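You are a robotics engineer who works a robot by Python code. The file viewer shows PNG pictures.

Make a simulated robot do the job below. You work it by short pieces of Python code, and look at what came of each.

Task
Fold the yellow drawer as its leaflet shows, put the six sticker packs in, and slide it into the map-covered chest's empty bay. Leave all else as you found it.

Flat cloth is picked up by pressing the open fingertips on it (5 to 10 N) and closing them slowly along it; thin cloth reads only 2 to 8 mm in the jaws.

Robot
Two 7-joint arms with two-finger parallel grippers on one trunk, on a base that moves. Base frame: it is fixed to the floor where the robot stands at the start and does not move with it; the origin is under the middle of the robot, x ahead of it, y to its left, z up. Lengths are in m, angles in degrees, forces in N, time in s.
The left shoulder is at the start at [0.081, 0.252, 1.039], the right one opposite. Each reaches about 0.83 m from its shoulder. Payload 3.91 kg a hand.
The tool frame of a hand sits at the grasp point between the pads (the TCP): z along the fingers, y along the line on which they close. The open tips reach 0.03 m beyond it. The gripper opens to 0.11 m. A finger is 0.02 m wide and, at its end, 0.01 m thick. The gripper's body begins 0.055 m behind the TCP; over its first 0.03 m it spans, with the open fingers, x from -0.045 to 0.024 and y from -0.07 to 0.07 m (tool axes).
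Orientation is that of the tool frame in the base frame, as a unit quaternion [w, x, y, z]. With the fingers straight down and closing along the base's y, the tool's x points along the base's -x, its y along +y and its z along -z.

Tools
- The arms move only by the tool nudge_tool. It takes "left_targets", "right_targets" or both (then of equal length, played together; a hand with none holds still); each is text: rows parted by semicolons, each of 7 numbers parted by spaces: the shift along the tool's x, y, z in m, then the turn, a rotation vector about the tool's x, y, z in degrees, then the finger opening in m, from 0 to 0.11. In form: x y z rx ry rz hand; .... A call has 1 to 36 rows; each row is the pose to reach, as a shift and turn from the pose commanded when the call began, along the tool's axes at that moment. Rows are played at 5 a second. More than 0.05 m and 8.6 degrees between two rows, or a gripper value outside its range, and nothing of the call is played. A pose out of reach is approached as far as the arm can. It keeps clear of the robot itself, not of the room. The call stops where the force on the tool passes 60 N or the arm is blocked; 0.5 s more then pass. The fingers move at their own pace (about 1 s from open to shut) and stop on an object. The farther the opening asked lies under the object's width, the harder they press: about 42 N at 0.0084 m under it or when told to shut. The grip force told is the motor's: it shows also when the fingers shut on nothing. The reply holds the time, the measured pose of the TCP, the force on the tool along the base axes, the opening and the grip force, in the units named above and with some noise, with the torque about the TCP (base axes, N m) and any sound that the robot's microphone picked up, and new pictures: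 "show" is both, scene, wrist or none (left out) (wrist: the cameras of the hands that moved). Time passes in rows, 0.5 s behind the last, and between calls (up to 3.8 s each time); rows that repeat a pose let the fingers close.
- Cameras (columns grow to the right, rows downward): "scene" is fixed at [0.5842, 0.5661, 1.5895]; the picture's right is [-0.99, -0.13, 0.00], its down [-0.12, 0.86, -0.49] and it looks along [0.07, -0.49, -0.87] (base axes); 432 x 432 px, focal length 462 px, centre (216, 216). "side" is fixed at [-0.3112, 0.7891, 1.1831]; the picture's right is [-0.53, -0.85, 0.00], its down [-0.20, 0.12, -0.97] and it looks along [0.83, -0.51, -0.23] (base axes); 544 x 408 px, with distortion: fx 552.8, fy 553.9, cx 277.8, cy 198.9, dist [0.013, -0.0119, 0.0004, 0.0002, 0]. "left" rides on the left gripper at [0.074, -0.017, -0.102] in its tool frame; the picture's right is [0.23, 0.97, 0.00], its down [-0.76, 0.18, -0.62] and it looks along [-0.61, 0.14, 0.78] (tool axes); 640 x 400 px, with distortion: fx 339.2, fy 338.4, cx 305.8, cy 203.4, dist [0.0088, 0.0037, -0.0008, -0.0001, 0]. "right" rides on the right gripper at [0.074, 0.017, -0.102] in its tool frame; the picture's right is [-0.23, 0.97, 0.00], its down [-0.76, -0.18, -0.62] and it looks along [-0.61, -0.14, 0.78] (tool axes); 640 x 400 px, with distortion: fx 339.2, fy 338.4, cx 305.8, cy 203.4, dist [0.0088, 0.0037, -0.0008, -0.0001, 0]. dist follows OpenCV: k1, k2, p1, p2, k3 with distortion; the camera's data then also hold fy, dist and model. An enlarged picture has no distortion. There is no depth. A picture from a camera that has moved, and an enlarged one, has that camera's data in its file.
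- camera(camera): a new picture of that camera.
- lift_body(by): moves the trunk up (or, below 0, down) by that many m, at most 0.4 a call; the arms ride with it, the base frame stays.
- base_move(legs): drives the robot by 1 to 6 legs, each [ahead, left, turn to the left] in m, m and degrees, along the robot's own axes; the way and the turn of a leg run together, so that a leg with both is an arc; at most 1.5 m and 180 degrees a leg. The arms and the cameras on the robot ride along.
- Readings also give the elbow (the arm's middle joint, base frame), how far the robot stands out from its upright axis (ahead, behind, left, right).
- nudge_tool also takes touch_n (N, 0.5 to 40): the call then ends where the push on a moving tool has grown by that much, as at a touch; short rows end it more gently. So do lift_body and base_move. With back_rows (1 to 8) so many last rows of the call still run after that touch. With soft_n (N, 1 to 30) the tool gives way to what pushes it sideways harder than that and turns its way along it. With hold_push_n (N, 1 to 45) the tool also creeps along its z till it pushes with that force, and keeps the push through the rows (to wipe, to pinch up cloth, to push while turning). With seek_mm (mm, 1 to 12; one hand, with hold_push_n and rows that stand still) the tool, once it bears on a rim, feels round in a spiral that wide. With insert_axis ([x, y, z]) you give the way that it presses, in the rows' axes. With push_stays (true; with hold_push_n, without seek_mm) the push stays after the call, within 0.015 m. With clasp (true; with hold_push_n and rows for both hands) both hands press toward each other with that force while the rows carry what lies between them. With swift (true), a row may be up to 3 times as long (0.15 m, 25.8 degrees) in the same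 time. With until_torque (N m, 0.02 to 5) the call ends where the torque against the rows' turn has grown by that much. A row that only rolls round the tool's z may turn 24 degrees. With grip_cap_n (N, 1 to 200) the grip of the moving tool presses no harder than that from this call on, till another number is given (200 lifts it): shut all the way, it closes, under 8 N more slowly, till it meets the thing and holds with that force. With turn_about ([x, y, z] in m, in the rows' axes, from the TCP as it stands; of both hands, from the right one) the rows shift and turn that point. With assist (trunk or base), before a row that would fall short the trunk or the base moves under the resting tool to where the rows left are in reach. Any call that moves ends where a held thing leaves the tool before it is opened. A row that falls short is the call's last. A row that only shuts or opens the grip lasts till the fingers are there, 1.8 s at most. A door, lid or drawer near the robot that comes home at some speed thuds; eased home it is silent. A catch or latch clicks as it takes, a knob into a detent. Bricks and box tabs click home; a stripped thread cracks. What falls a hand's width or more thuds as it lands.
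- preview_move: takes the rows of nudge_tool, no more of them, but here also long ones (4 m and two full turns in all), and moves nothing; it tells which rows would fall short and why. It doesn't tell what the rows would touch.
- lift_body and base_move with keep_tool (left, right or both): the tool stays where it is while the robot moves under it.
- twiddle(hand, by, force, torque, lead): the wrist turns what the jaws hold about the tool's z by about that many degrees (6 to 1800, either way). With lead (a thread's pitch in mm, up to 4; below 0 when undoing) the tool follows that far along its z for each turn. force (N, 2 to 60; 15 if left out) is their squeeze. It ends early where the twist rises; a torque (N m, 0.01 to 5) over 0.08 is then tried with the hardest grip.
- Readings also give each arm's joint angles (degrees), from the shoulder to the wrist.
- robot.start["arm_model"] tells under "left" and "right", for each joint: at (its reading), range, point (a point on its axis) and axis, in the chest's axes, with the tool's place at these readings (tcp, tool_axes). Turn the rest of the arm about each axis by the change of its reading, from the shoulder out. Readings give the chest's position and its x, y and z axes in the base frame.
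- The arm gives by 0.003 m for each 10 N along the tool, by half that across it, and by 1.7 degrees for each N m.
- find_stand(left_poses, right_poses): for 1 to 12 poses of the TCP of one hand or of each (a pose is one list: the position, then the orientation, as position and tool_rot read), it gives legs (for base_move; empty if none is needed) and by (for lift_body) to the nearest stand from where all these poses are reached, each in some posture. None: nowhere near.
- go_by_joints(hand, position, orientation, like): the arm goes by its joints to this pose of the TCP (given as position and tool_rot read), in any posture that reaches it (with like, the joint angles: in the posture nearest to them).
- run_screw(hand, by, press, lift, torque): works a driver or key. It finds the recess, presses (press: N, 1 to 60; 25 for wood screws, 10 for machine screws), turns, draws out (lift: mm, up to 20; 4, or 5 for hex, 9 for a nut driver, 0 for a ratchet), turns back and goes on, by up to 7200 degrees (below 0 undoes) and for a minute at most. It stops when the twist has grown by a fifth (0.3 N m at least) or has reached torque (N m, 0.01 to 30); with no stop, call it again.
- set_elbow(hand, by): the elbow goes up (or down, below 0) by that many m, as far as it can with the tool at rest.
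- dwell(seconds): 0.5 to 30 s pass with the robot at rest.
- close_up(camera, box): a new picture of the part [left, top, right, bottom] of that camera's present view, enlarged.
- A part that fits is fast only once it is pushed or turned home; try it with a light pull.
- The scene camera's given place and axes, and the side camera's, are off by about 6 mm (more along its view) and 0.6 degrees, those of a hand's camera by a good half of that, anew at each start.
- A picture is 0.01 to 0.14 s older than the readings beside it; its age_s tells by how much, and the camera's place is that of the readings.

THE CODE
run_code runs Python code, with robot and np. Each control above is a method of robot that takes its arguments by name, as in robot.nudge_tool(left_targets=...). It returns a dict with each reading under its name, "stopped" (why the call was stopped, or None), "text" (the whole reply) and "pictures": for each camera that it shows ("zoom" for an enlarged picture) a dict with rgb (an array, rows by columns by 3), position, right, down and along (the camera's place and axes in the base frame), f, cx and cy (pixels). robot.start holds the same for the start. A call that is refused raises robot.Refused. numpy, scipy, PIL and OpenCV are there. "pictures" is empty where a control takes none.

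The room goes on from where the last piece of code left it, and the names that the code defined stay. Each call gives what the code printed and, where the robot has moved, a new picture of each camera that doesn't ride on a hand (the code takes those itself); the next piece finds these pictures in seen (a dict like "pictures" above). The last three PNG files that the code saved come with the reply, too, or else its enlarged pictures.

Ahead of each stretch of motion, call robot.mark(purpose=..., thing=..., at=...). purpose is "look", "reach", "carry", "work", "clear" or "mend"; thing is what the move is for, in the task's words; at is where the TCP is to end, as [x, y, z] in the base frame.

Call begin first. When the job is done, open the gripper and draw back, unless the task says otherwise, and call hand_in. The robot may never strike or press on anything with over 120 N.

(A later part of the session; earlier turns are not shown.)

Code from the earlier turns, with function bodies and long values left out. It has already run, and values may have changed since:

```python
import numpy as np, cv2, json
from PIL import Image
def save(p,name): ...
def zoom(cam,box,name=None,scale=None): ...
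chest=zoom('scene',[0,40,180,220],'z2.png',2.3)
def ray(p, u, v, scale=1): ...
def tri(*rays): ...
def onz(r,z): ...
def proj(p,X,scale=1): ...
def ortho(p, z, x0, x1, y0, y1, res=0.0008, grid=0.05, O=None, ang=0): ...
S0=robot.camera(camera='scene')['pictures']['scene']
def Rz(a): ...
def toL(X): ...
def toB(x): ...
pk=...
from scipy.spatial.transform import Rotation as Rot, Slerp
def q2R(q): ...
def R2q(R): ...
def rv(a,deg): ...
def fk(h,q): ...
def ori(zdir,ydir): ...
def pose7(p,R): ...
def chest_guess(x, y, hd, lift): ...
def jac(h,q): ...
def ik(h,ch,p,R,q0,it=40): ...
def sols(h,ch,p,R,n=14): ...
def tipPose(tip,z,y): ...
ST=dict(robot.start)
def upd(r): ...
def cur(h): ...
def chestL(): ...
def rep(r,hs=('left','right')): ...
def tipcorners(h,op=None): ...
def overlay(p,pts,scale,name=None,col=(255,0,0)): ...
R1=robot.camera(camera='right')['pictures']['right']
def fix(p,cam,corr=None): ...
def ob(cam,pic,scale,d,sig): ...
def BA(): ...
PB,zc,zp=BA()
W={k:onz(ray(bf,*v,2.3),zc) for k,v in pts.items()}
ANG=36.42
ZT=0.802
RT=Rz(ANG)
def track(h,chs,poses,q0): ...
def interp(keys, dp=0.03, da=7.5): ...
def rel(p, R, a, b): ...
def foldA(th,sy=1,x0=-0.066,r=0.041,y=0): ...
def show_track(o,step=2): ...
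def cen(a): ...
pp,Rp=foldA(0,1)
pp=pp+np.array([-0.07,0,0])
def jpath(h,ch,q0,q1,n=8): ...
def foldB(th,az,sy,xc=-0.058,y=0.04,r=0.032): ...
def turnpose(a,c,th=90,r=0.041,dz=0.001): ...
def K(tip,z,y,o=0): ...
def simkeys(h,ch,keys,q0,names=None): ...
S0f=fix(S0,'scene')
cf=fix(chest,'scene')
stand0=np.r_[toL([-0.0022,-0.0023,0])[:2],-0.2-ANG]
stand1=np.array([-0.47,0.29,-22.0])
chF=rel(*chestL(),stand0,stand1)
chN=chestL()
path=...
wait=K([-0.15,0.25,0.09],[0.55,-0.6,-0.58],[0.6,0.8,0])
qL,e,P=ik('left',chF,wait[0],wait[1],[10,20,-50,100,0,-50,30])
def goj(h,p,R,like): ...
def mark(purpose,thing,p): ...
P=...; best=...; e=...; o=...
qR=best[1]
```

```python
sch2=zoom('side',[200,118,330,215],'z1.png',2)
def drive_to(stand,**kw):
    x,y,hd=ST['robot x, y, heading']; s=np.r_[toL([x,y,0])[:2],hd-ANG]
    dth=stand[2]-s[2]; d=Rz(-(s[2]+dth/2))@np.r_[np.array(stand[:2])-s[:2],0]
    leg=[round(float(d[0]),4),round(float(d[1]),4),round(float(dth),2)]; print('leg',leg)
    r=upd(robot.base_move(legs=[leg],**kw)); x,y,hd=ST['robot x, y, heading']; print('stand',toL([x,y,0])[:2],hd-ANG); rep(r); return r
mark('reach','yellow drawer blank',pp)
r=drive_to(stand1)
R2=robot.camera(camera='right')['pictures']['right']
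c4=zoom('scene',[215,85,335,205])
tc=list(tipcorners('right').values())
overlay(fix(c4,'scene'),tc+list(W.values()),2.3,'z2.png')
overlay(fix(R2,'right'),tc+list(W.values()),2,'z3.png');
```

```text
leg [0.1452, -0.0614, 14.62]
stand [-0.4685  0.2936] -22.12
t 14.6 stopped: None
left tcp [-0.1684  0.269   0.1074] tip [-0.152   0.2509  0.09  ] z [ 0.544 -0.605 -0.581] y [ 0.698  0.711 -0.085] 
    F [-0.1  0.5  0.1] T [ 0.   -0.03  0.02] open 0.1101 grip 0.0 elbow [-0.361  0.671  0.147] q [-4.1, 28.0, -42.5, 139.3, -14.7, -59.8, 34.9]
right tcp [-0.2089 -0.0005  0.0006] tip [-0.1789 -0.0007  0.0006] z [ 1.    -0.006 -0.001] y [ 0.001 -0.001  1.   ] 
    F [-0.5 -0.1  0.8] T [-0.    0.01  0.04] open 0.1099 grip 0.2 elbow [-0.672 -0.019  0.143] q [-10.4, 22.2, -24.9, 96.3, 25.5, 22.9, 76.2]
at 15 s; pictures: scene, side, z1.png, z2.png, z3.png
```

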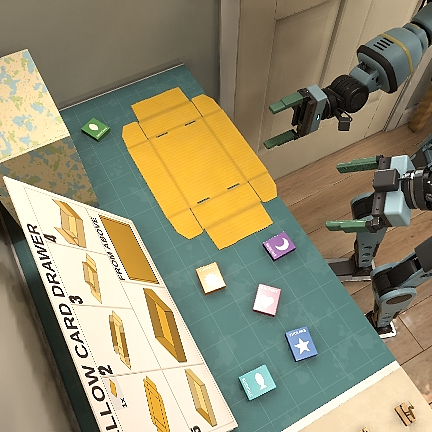

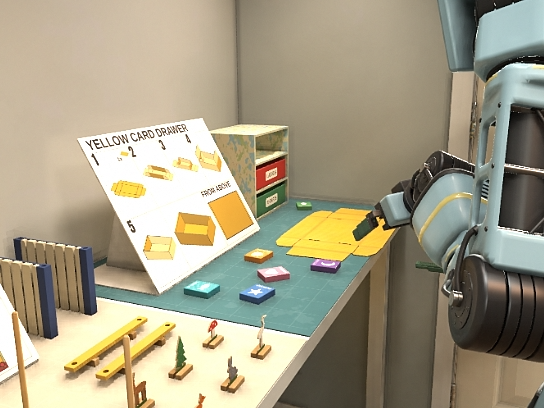

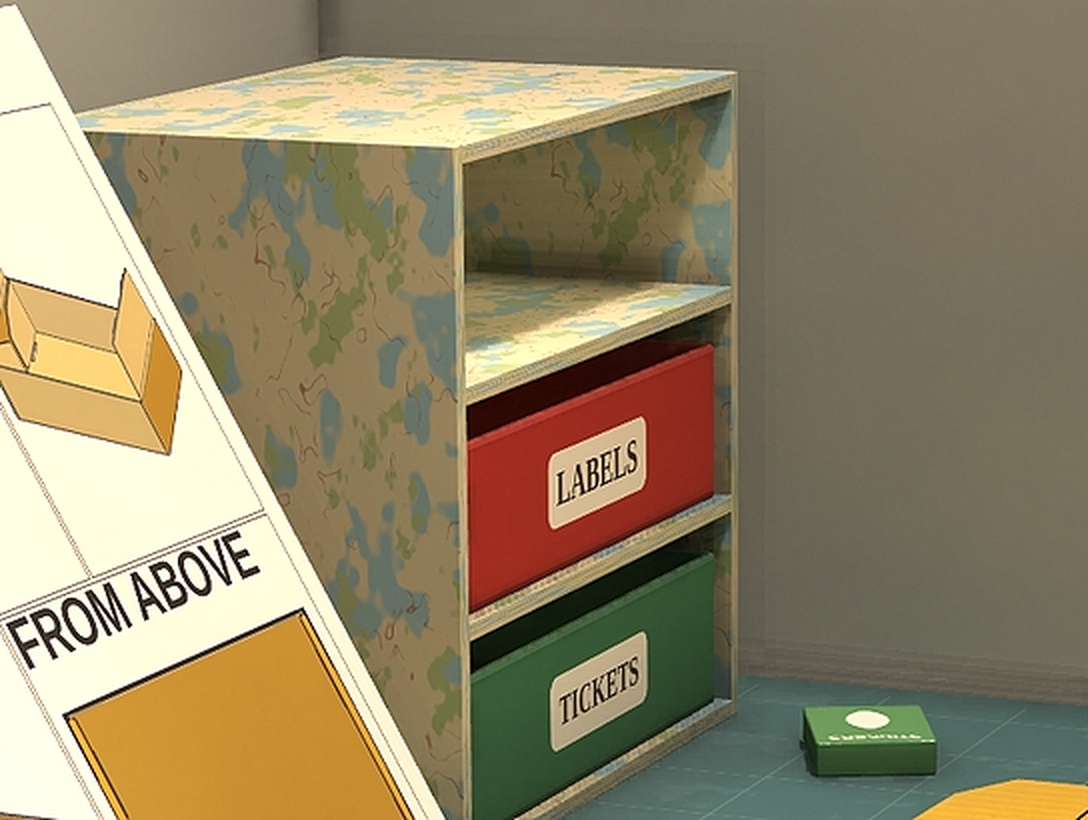

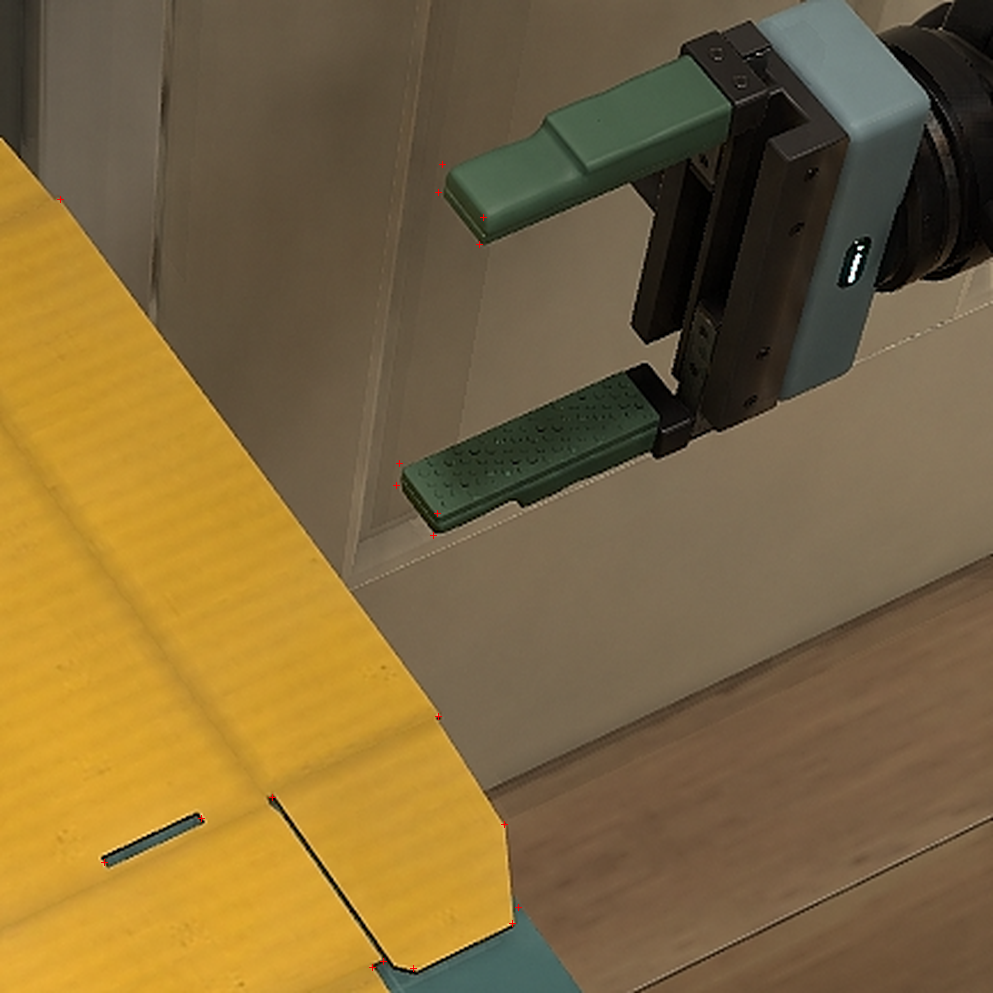

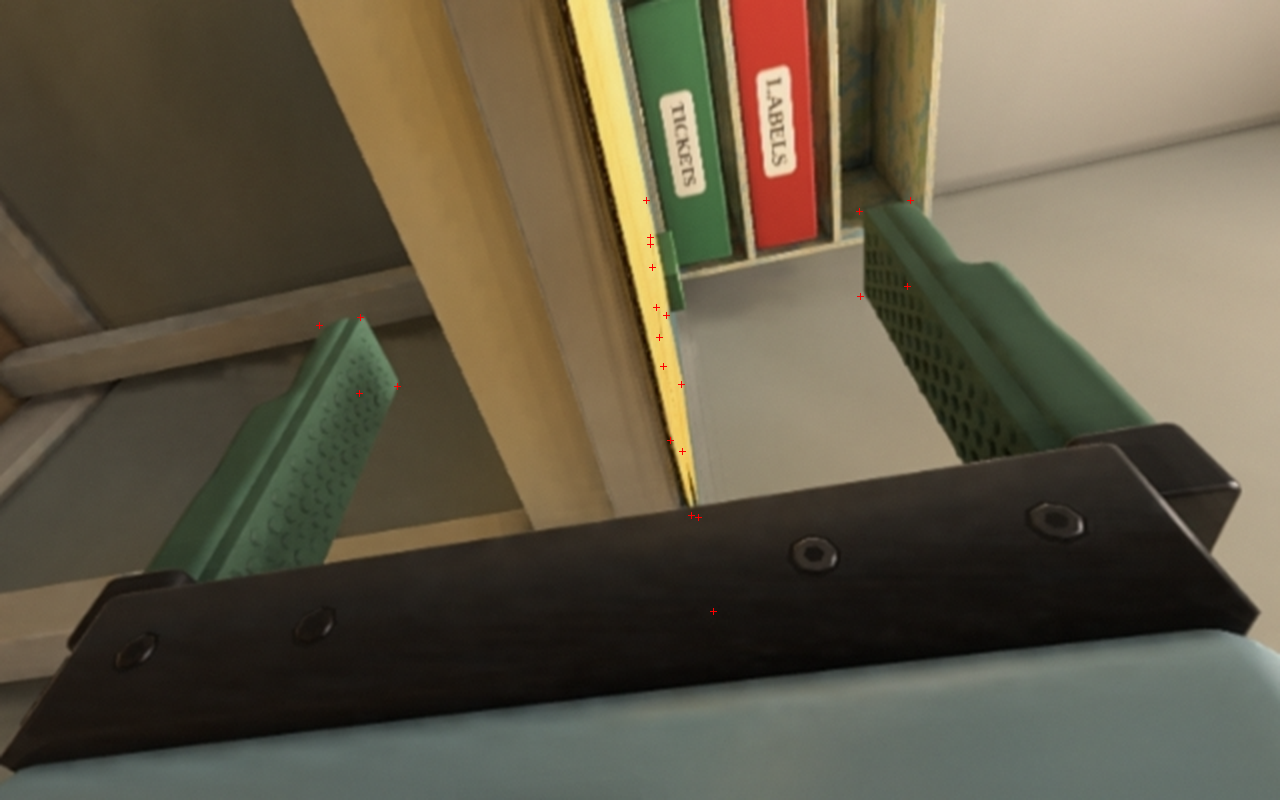

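```python
R2f=fix(R2,'right')
for uv in [(569,2),(622,210),(667,395)]:
    o_,d_=ray(R2f,*uv,2); o_=toL(o_); d_=d_@RT; print('card edge',o_+d_*(-0.1172-o_[0])/d_[0])
CMD={h:cur(h) for h in ('left','right')}; OP={'left':0.11,'right':0.11}
def rows(h,path):
    p0,R0_=CMD[h]; out=[]; prev=np.zeros(3)
    for p,R,o in path:
        d=R0_.T@(p-p0); w=Rot.from_matrix(R0_.T@R).as_rotvec(); n=np.linalg.norm(w)
        if n>1e-6:
            w2=w*(1-2*np.pi/n)
            if np.linalg.norm(w2-prev)<np.linalg.norm(w-prev): w=w2
        prev=w; out.append('%.5f %.5f %.5f %.3f %.3f %.3f %.4f'%(*d,*np.degrees(w),np.clip(o,0,0.11)))
    return '; '.join(out)
def now(h): return (*CMD[h],OP[h])
def sim(h,path,verbose=True):
    o=track(h,[chestL()]*len(path),[(p,R) for p,R,_ in path],ST[h+'_joint angles'])
    if verbose: print('sim',h,len(path),'rows; end q',o[-1][0].round(0),'maxerr %.4f'%max(x[1] for x in o),'elbow y min %.3f'%min(x[2][3][1] for x in o),'wrist y min %.3f'%min(x[2][5][1] for x in o),'end elbow',o[-1][2][3].round(2))
    return o
def pad(L,R):
    if L and R:
        n=max(len(L),len(R)); L=L+[L[-1]]*(n-len(L)); R=R+[R[-1]]*(n-len(R))
    return L,R
def pv(L=None,R=None):
    L,R=pad(L,R); kw={}
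    if L: kw['left_targets']=rows('left',L[:36]); sim('left',L)
    if R: kw['right_targets']=rows('right',R[:36]); sim('right',R)
    t=robot.preview_move(**kw)['text']; print('preview:',t); return t.startswith('every row is in reach')
def mv(L=None,R=None,**kw):
    L,R=pad(L,R); hs=[]
    if L: kw['left_targets']=rows('left',L); hs.append('left')
    if R: kw['right_targets']=rows('right',R); hs.append('right')
    r=upd(robot.nudge_tool(**kw))
    for h,P in (('left',L),('right',R)):
        if not P: continue
        pm,Rm=cur(h); dp=np.linalg.norm(pm-P[-1][0]); da=np.degrees(np.linalg.norm(Rot.from_matrix(Rm.T@P[-1][1]).as_rotvec()))
        if r['stopped'] is None and 'hold_push_n' not in kw and 'soft_n' not in kw and dp<0.008 and da<3: CMD[h]=(P[-1][0].copy(),P[-1][1].copy())
        else: CMD[h]=(pm,Rm); print('  (cmd reset to measured)')
        OP[h]=P[-1][2]; print(h,'off by',((pm-P[-1][0])*1000).round(1),'mm',round(da,2),'deg')
    rep(r,hs); return r
def flow(keys,v=0.035,w=7.5,rnd=0.35,ease=True,nmin=1):
    # polyline through keys with rounded corners, sampled into rows with eased start and end
    fine=[keys[0]]+interp(keys,0.002,0.5)
    P=np.array([f[0] for f in fine]); Rs=Rot.from_matrix([f[1] for f in fine]); Os=np.array([f[2] for f in fine],float)
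    ds=np.maximum(np.linalg.norm(np.diff(P,axis=0),axis=1)/v,np.degrees((Rs[1:]*Rs[:-1].inv()).magnitude())/w)+1e-6
    s=np.r_[0,np.cumsum(ds)]; S=s[-1]; sl=Slerp(s,Rs)
    n=max(nmin,int(np.ceil(S+(1.0 if ease else 0)))); wts=np.ones(n)
    if ease and n>2: wts[0]=0.55; wts[-1]=0.45
    ts=np.cumsum(wts)/wts.sum()*S; out=[]
    for t in ts:
        t=min(t,S); hw=min(rnd,t,S-t); tt=np.linspace(t-hw,t+hw,7)
        out.append((np.array([np.interp(tt,s,P[:,k]).mean() for k in range(3)]),sl(t).as_matrix(),float(np.interp(t,s,Os))))
    return out
pA,RA=foldA(0,1,r=0.0415); pA=pA+np.array([0,0,0.0008])
path=flow([now('right'),(pA-np.array([0.02,0,0]),RA,0.04)],v=0.025)+[(pA-np.array([0.008,0,0]),RA,0.025),(pA-np.array([0.002,0,0]),RA,0.016),(pA,RA,0.012)]
mark('reach','yellow drawer blank',pA)
if pv(R=path): r=mv(R=path)
c4=zoom('scene',[205,110,295,200]); tc=list(tipcorners('right').values())
overlay(fix(c4,'scene'),tc,2,'z2.png')
R3=robot.camera(camera='right')['pictures']['right']; overlay(fix(R3,'right'),[],2,'z3.png');
```

```text
card edge [-0.1172  0.0504  0.0028]
card edge [-0.1172 -0.0047  0.0039]
card edge [-0.1172 -0.0764  0.0045]
sim right 7 rows; end q [  0.  18. -27.  89.  25.  18.  76.] maxerr 0.0002 elbow y min -0.019 wrist y min -0.000 end elbow [-0.61 -0.02  0.12]
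preview: every row is in reach
right off by [-0.2  1.9 -0.2] mm 0.48 deg
t 16.2 stopped: None
right tcp [-0.1377  0.0019  0.0016] tip [-0.1077  0.0019  0.0018] z [1.    0.001 0.008] y [-0.008  0.001  1.   ] 
    F [ 0.5 -0.2 -0.1] T [0.   0.   0.03] open 0.0121 grip 0.1 elbow [-0.607 -0.017  0.126] q [0.6, 17.6, -27.2, 88.7, 25.7, 19.2, 76.3]
  | right joints allow a turn about the tool's z of: [120.0, -200.0]
at 16 s; pictures: scene, side, z2.png, z3.png
```

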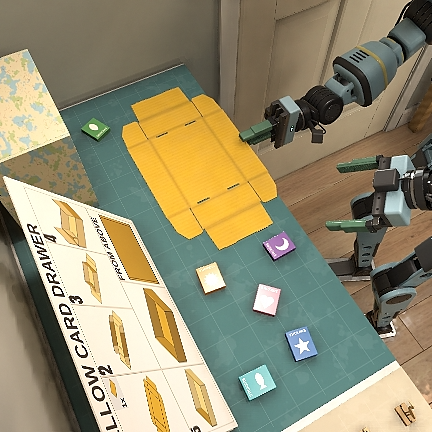

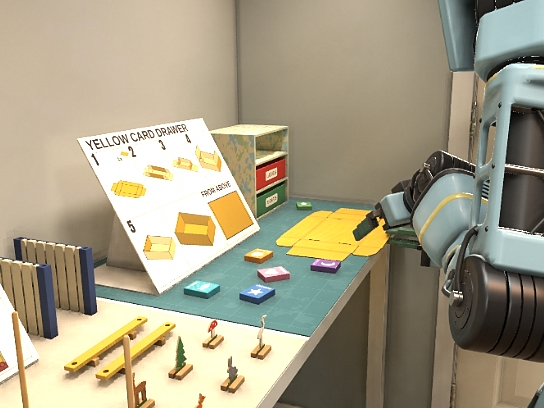

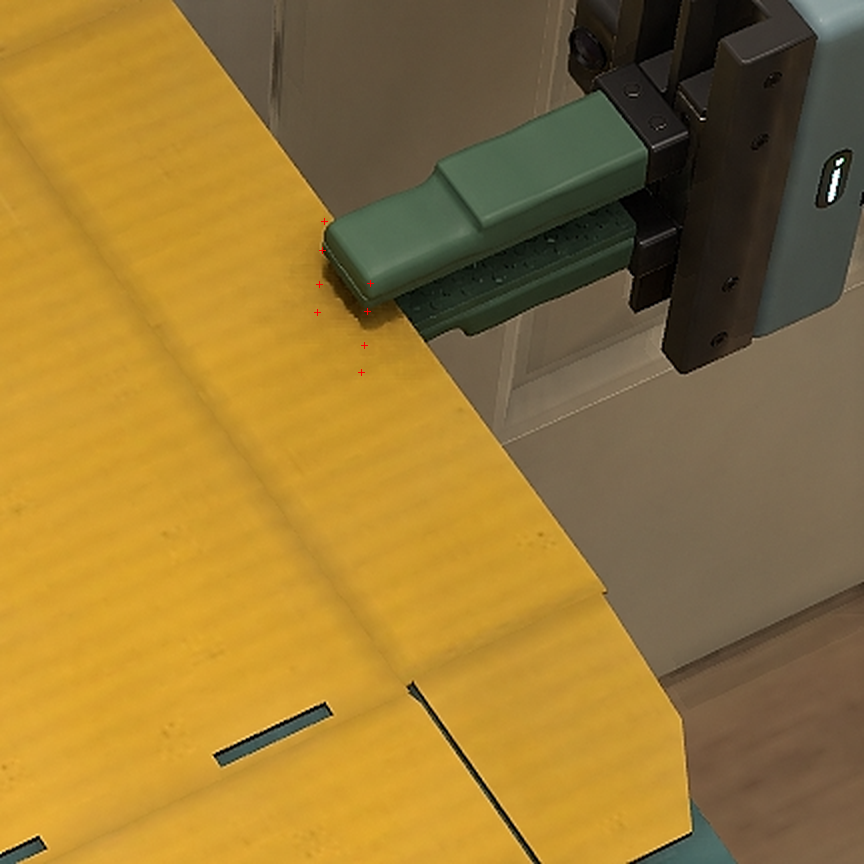

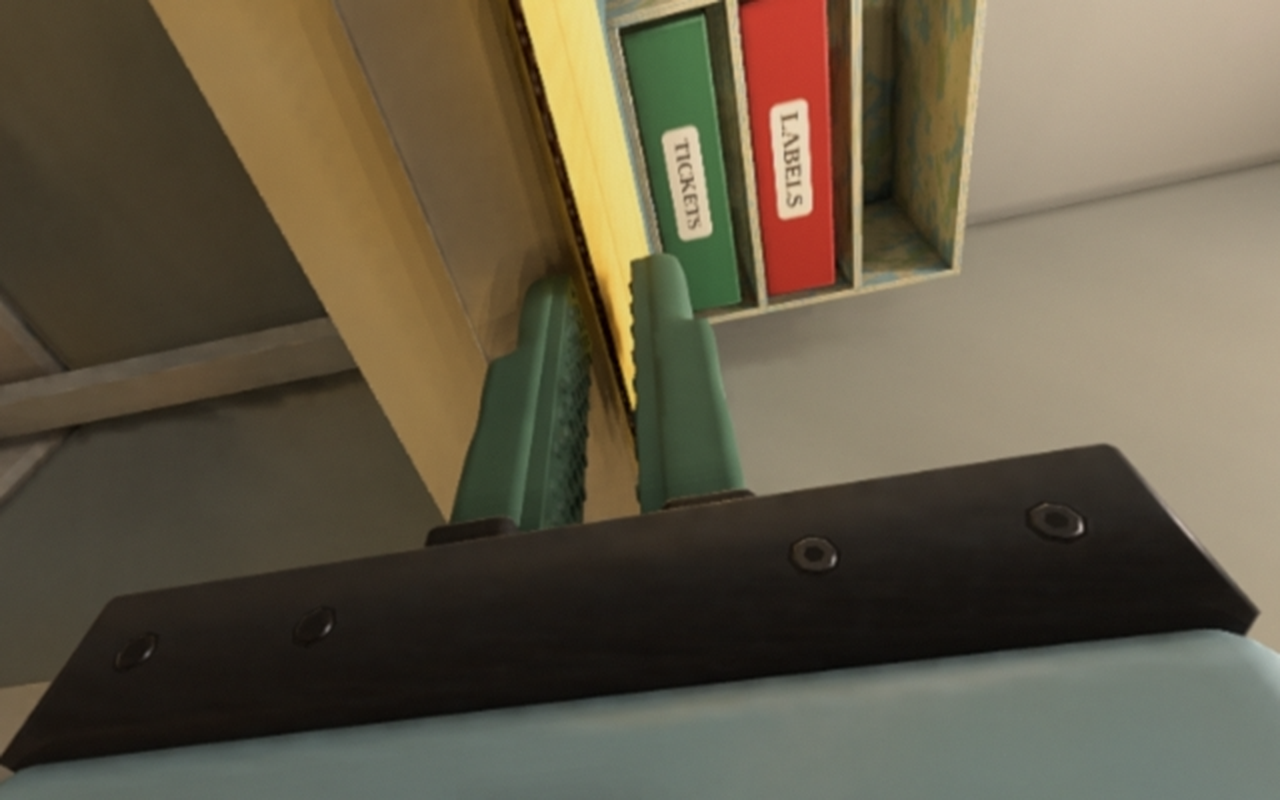

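```python
R3f=fix(R3,'right')
for uv in [(522,2),(575,190),(612,320)]:
    o_,d_=ray(R3f,*uv,2); o_=toL(o_); d_=d_@RT; print('card edge',o_+d_*(-0.1172-o_[0])/d_[0])
DZ=0.0035
def fA(th): 
    p,R=foldA(th,1,r=0.0415); return p+np.array([0,0,DZ-0.001]),R
mark('work','yellow drawer side wall',fA(86)[0])
r=mv(R=[(*fA(0),0.012),(*fA(0),0.0),(*fA(0),0.0)],grip_cap_n=30)
path=[(*fA(t),0.0) for t in [3,9,16,24,32,40,48,56,64,72,79,84,86]]
if ST['right_opening']<0.004 and pv(R=path): r=mv(R=path)
c4=zoom('scene',[110,75,290,255],'z2.png',2.3); sbl2=zoom('side',[265,170,415,282],'z3.png',2)
```

```text
card edge [-0.1172  0.0629  0.001 ]
card edge [-0.1172  0.0324  0.0013]
card edge [-0.1172  0.0039  0.0016]
right off by [ 0.1  1.4 -0.6] mm 0.32 deg
t 17.3 stopped: None
right tcp [-0.1374  0.0014  0.0029] tip [-0.1074  0.0015  0.0031] z [1.    0.002 0.005] y [-0.005  0.001  1.   ] 
    F [0.1 0.5 0.6] T [0.02 0.03 0.  ] open 0.0009 grip 41.7 elbow [-0.609 -0.016  0.124] q [0.4, 17.7, -27.0, 89.3, 25.8, 18.7, 76.2]
  | right joints allow a turn about the tool's z of: [120.0, -200.0]
sim right 13 rows; end q [  36.   -9.  -12.   88.   -2. -111.   81.] maxerr 0.0002 elbow y min -0.011 wrist y min -0.000 end elbow [-0.37  0.04  0.16]
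preview: every row is in reach
right off by [0.6 1.5 2.1] mm 0.46 deg
t 20.4 stopped: None
right tcp [-0.0704  0.0015  0.0769] tip [-0.0681  0.0013  0.047 ] z [ 0.076 -0.004 -0.997] y [0.997 0.003 0.076] 
    F [ 0.1 -0.7  0.1] T [ 0.04 -0.12 -0.09] open 0.0007 grip 42.9 elbow [-0.373  0.04   0.163] q [36.2, -7.9, -13.1, 89.0, -1.0, -111.2, 82.5]
  | right joints allow a turn about the tool's z of: [20.0, -300.0]
at 20 s; pictures: scene, side, z2.png, z3.png
```

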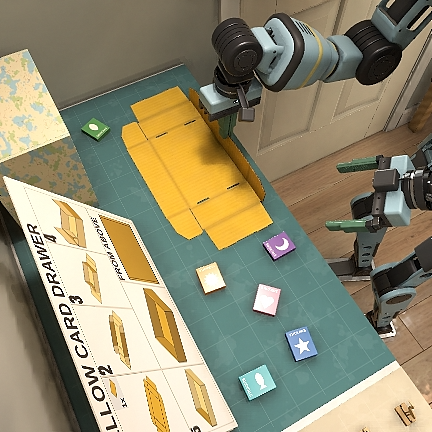

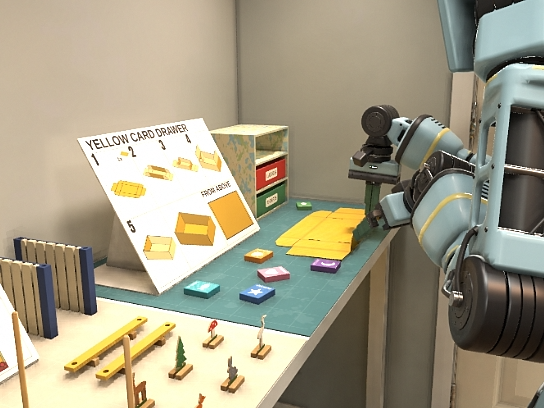

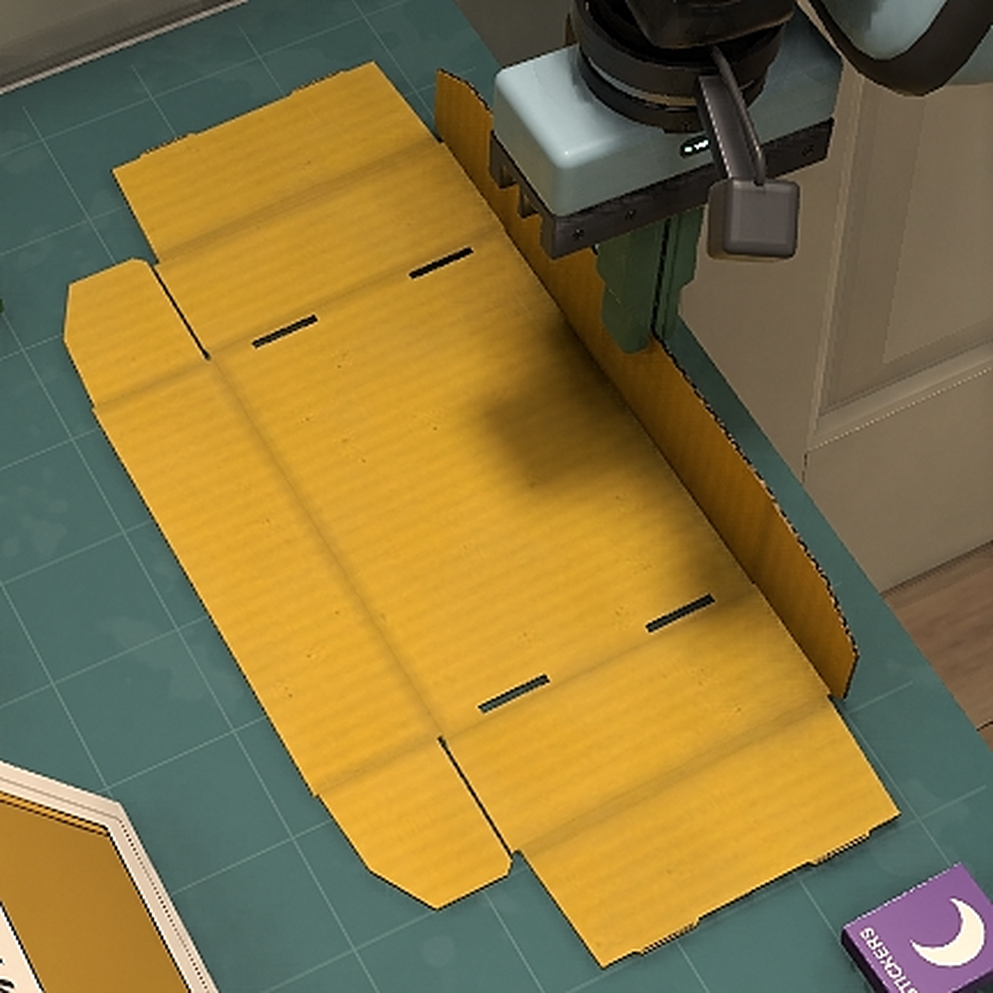

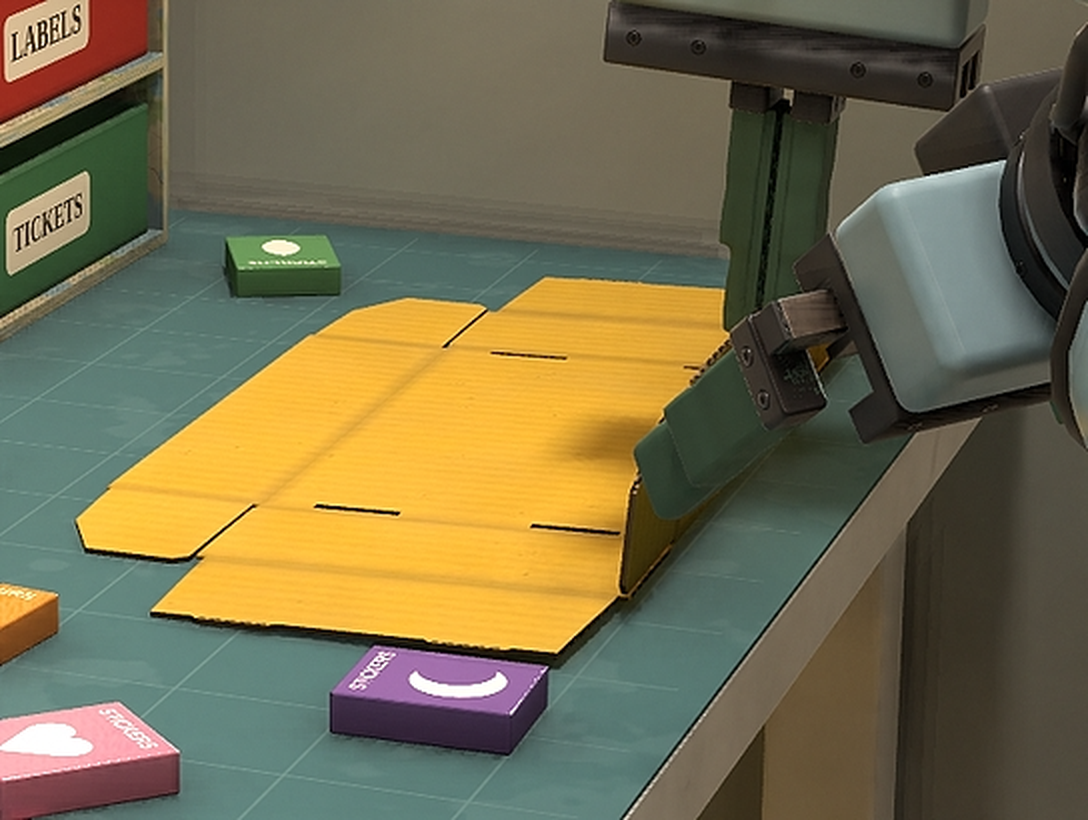

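```python
XC,YC=-0.062,-0.008
def cen(a):
    t=np.clip(a/80,0,1); t=t*t*(3-2*t); return np.array([XC,YC])*t
def thA(a): 
    t=np.clip((a-80)/100,0,1); return 86+26*t*t*(3-2*t)
def tp(a,th=None,dz=0.001):
    p,R=foldA(thA(a) if th is None else th,1,r=0.0415); p=p+np.array([0,0,dz-0.001]); Q=Rz(a); return Q@p+np.r_[cen(a),0],Q@R
pkc={}
for k,(p,c) in pk.items():
    pkc[k]=np.array([toL(onz(ray(fix(p,'scene'),*uv,2.3),zp)) for uv in c])
outl=np.array([[0.06,0.21],[-0.06,0.21],[0.06,-0.21],[-0.06,-0.21],[0.1,0.16],[0.1,-0.16],[0.117,0.133],[0.117,-0.133],[0,0.21],[0,-0.21]])
md={k:9 for k in pkc}; ymin=9; xmax=-9
for a in range(0,181,2):
    Q=outl@Rz(a)[:2,:2].T+cen(a); ymin=min(ymin,Q[:,1].min()); xmax=max(xmax,Q[:,0].max())
    for k in pkc: md[k]=min(md[k],min(-cv2.pointPolygonTest(pkc[k][:,:2].astype(np.float32),tuple(map(float,q)),True) for q in Q))
print(md,ymin,xmax)
angs=np.r_[3,9,np.arange(16,172,7.5),173,178,180]
path=[(*tp(a,dz=0.001+0.0025*max(0,1-a/16)),0.0) for a in angs]
mark('work','yellow drawer blank',path[-1][0])
ok=pv(R=path)
if ok and min(md.values())>0.012 and xmax<0.165: r=mv(R=path)
c4=zoom('scene',[130,65,310,245],'z2.png',2.3); sbl2=zoom('side',[290,170,440,282],'z3.png',2)
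```

```text
{'green': -0.0005206973233919574, 'purple': 0.021643439511163112, 'orange': 0.02884472643263276, 'pink': 0.08911058721225629, 'blue': 0.18692838044081211, 'teal': 0.22409074853801966} -0.2264031974960669 0.15959110076752808
sim right 26 rows; end q [ 52.  21. -53.  88.  35. -79. -64.] maxerr 0.0003 elbow y min -0.123 wrist y min -0.091 end elbow [-0.38 -0.12  0.22]
preview: every row is in reach
at 20 s; pictures: scene, side, z2.png, z3.png
```

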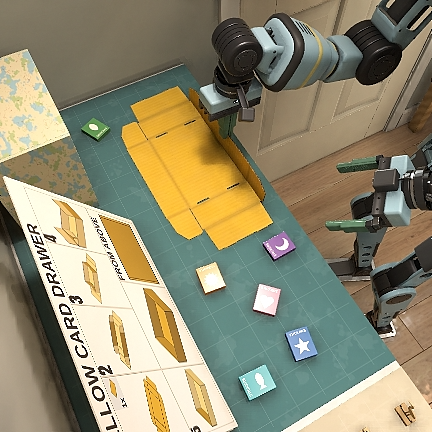

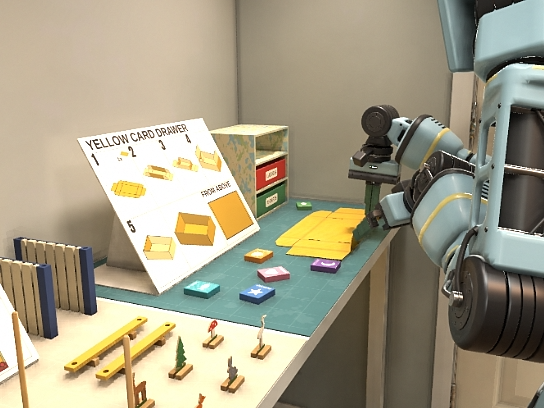

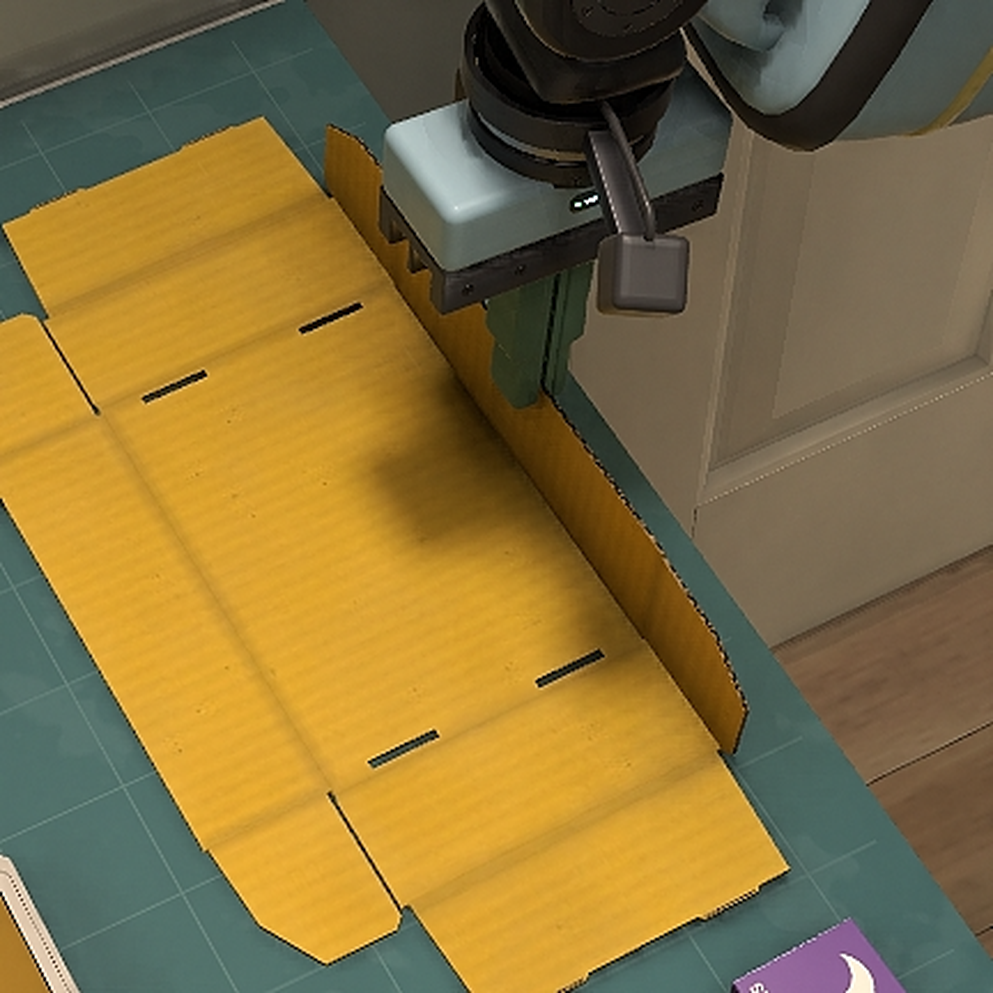

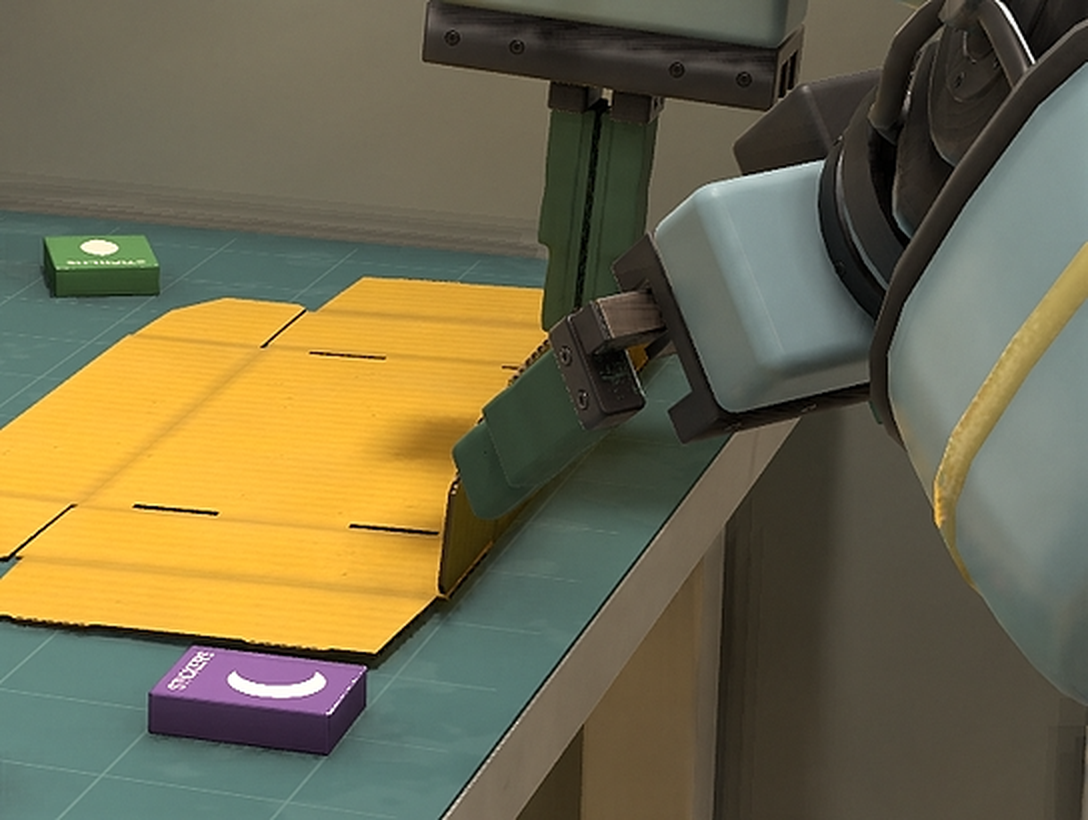

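```python
def cen(a):
    t=np.clip(a/50,0,1); t=np.sin(t*np.pi/2); return np.array([XC,YC])*t
md={k:9 for k in pkc}; ymin=9; xmax=-9
for a in range(0,181,2):
    Q=outl@Rz(a)[:2,:2].T+cen(a); ymin=min(ymin,Q[:,1].min()); xmax=max(xmax,Q[:,0].max())
    for k in pkc: md[k]=min(md[k],min(-cv2.pointPolygonTest(pkc[k][:,:2].astype(np.float32),tuple(map(float,q)),True) for q in Q))
print(md,ymin,xmax)
path=[(*tp(a,dz=0.001+0.0025*max(0,1-a/16)),0.0) for a in angs]
mark('work','yellow drawer blank',path[-1][0])
ok=pv(R=path)
if ok and min(md.values())>0.012 and xmax<0.165: r=mv(R=path)
c4=zoom('scene',[130,65,310,245],'z2.png',2.3); sbl2=zoom('side',[290,170,440,282],'z3.png',2)
```

```text
{'green': 0.02122181051976362, 'purple': 0.023930182147153527, 'orange': 0.02884472643263276, 'pink': 0.09175559472045236, 'blue': 0.18963440960363018, 'teal': 0.2246278916473687} -0.2264031974960669 0.1564031974960669
sim right 26 rows; end q [ 52.  22. -53.  88.  35. -79. -64.] maxerr 0.0003 elbow y min -0.123 wrist y min -0.091 end elbow [-0.38 -0.12  0.22]
preview: every row is in reach
right off by [0.2 1.9 1.1] mm 0.46 deg
t 25.8 stopped: None
right tcp [-0.0226 -0.0061  0.0684] tip [-0.0114 -0.0061  0.0406] z [ 0.372 -0.003 -0.928] y [-0.928  0.007 -0.372] 
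    F [-0.3  0.5  1.6] T [ 0.09 -0.02 -0.13] open 0.0007 grip 42.2 elbow [-0.381 -0.123  0.218] q [52.1, 21.5, -53.5, 88.8, 34.8, -79.5, -63.1]
  | right joints allow a turn about the tool's z of: [170.0, -150.0]
at 26 s; pictures: scene, side, z2.png, z3.png
```

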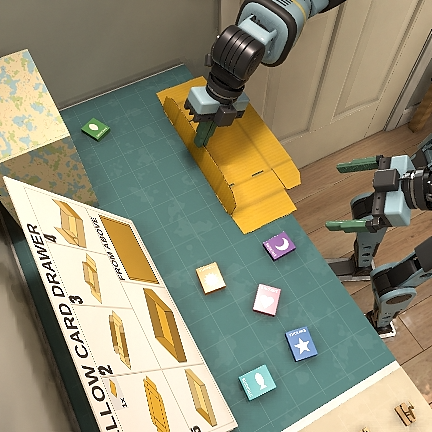

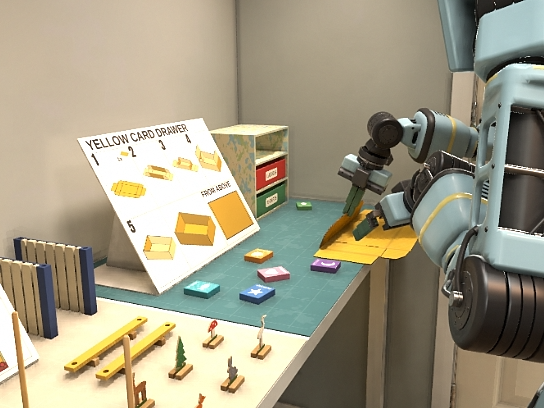

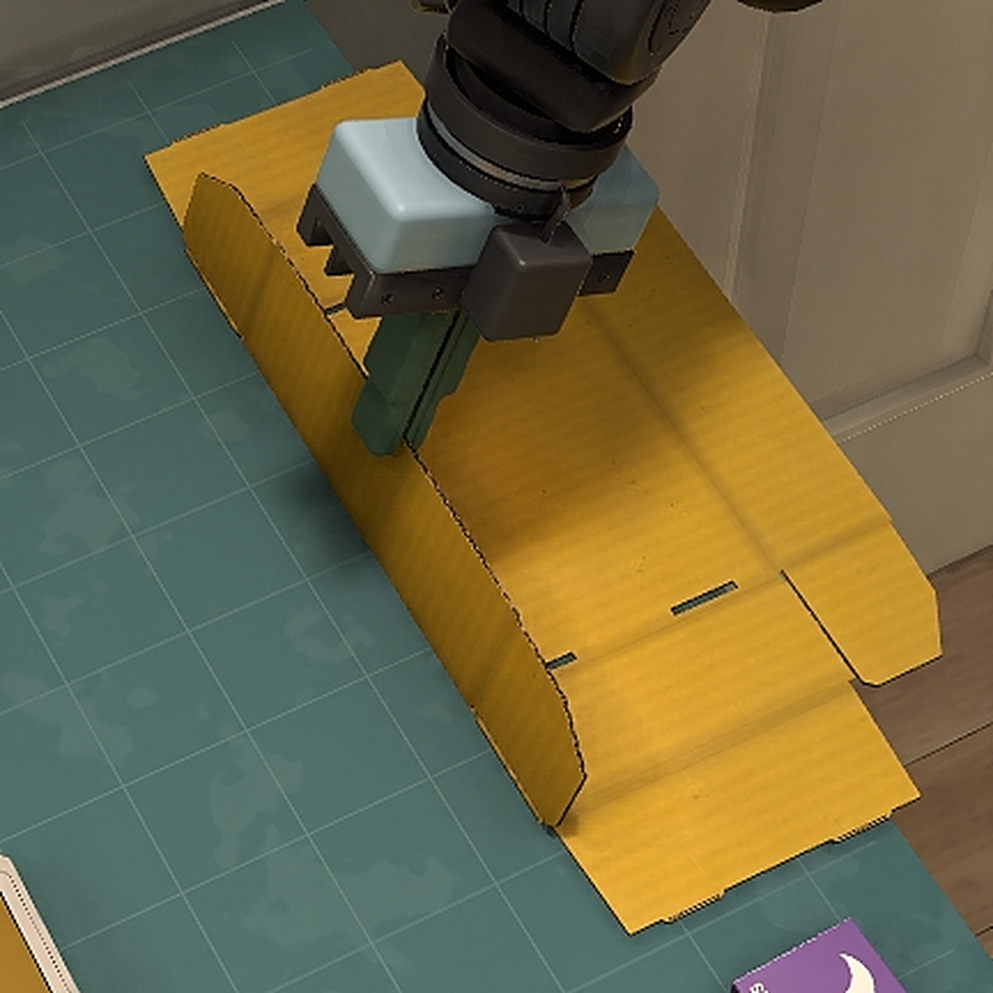

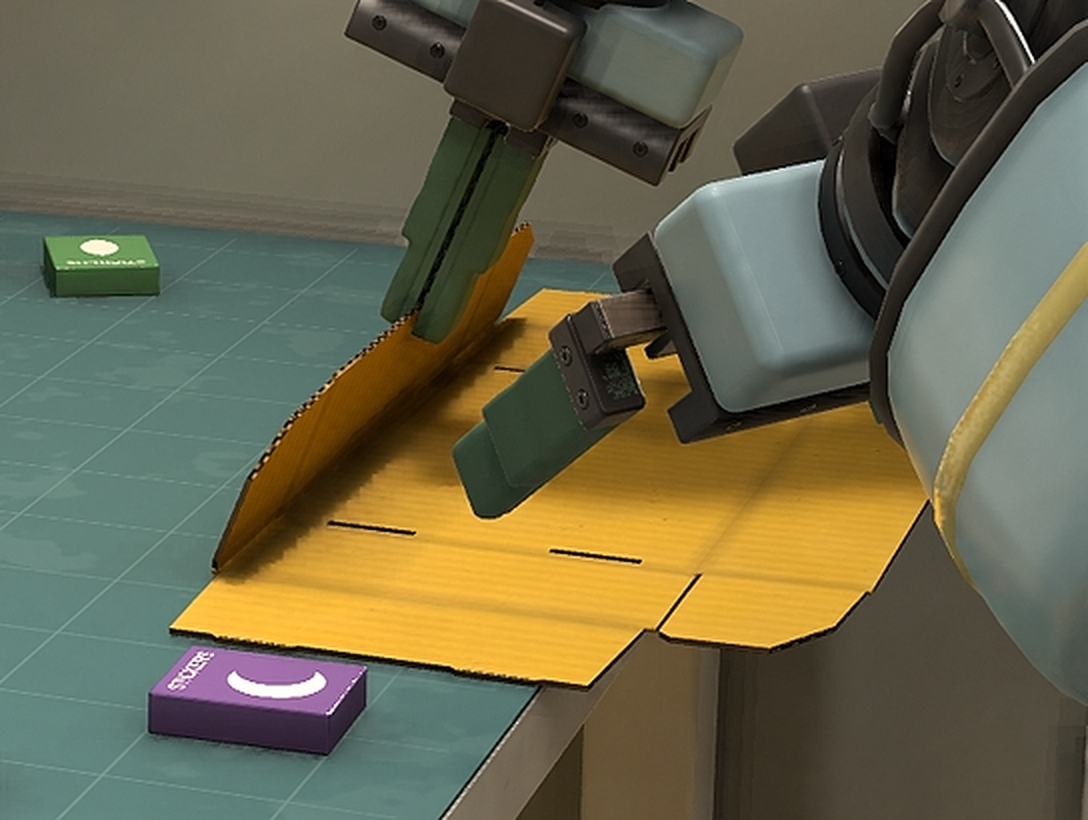

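```python
def boxmodel(c,yaw,an):
    # returns dict of named polygons (top/inner faces) in the table frame. an: far, near side angles; ears ff.. ; ends
    g=lambda k:an.get(k,0.0); out={}; hz=0.0016; HX,HY=0.0655,0.1005
    out['base']=np.array([[HX,HY,0],[-HX,HY,0],[-HX,-HY,0],[HX,-HY,0]])
    for sy in (1,-1):
        for sx in (1,-1): out['slot%d%d'%(sx,sy)]=np.array([[sx*0.0205,sy*0.094,0],[sx*0.049,sy*0.094,0],[sx*0.049,sy*0.098,0],[sx*0.0205,sy*0.098,0]])
    for sx,n in ((1,'A'),(-1,'B')):
        t=np.radians(g(n)); u=np.array([sx*np.cos(t),0,np.sin(t)]); nn=np.array([-sx*np.sin(t),0,np.cos(t)]); h0=np.array([sx*HX,0,0]); ey=np.array([0,1.,0])
        out[n]=np.array([h0+0.098*ey,h0+0.098*ey+0.0517*u,h0-0.098*ey+0.0517*u,h0-0.098*ey])
        for sy,m in ((1,'l'),(-1,'r')):
            e=np.radians(g(n+m)); w=sy*ey*np.cos(e)+nn*np.sin(e); b=h0+sy*0.0975*ey
            out[n+m]=np.array([b+w*a+u*hh for a,hh in [(0,0.0025),(0.058,0.0025),(0.0625,0.006),(0.0625,0.034),(0.037,0.0485),(0,0.0505)]])
    ex=np.array([1.,0,0])
    for sy,m in ((1,'l'),(-1,'r')):
        b=np.array([0,sy*HY,0]); t=0
        for k,ln,w0,w1 in (('o',0.0525,0.0665,0.0665),('t',0.0045,0.064,0.0635),('i',0.050,0.0635,0.0603)):
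            t+=np.radians(g(k+m)); d=np.array([0,sy*np.cos(t),np.sin(t)]); e=b+d*ln
            out[k+m]=np.array([b+ex*w0,e+ex*w1,e-ex*w1,b-ex*w0]); b=e
    return {k:(v+np.array([0,0,hz]))@Rz(yaw).T+np.r_[c[:2],c[2] if len(c)>2 else 0] for k,v in out.items()}
def draw(p,cam,model,scale,name=None,extra=()):
    q=fix(p,cam); im=overlay(q,[toB(e) for e in extra],scale,col=(0,0,255))
    for k,v in model.items():
        uv=proj(q,toB(v),scale)
        if np.abs(uv).max()<6000: cv2.polylines(im,[np.round(uv*16).astype(np.int32)],True,(255,0,0),1,cv2.LINE_AA,4)
    if name: Image.fromarray(im).save(name)
    return im
def look(model=None,sb=[130,65,310,245],db=[290,170,440,282]):
    global ZS,ZD
    ZS=zoom('scene',sb); ZD=zoom('side',db)
    draw(ZS,'scene',model or {},2.3,'z1.png'); draw(ZD,'side',model or {},2,'z2.png')
path=[(*tp(180,th),o) for th,o in [(111,0.006),(107,0.014),(101,0.026),(95,0.036),(91,0.044),(90,0.046)]]
mark('work','yellow drawer side wall',path[-1][0])
r=mv(R=path)
look(boxmodel([XC,YC+0.002],0,{'A':90}))
```

```text
right off by [-1.3  1.3 -0.3] mm 0.3 deg
t 27.8 stopped: None
right tcp [ 0.0027 -0.0067  0.0722] tip [ 0.0028 -0.0067  0.0422] z [ 0.004  0.002 -1.   ] y [-1.    -0.003 -0.004] 
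    F [0.4 0.9 0.2] T [ 0.06  0.   -0.02] open 0.0461 grip 0.1 elbow [-0.297 -0.074  0.267] q [65.1, 8.5, -54.6, 60.1, 45.6, -93.2, -73.5]
  | right joints allow a turn about the tool's z of: [270.0, -100.0]
at 28 s; pictures: scene, side, z1.png, z2.png
```

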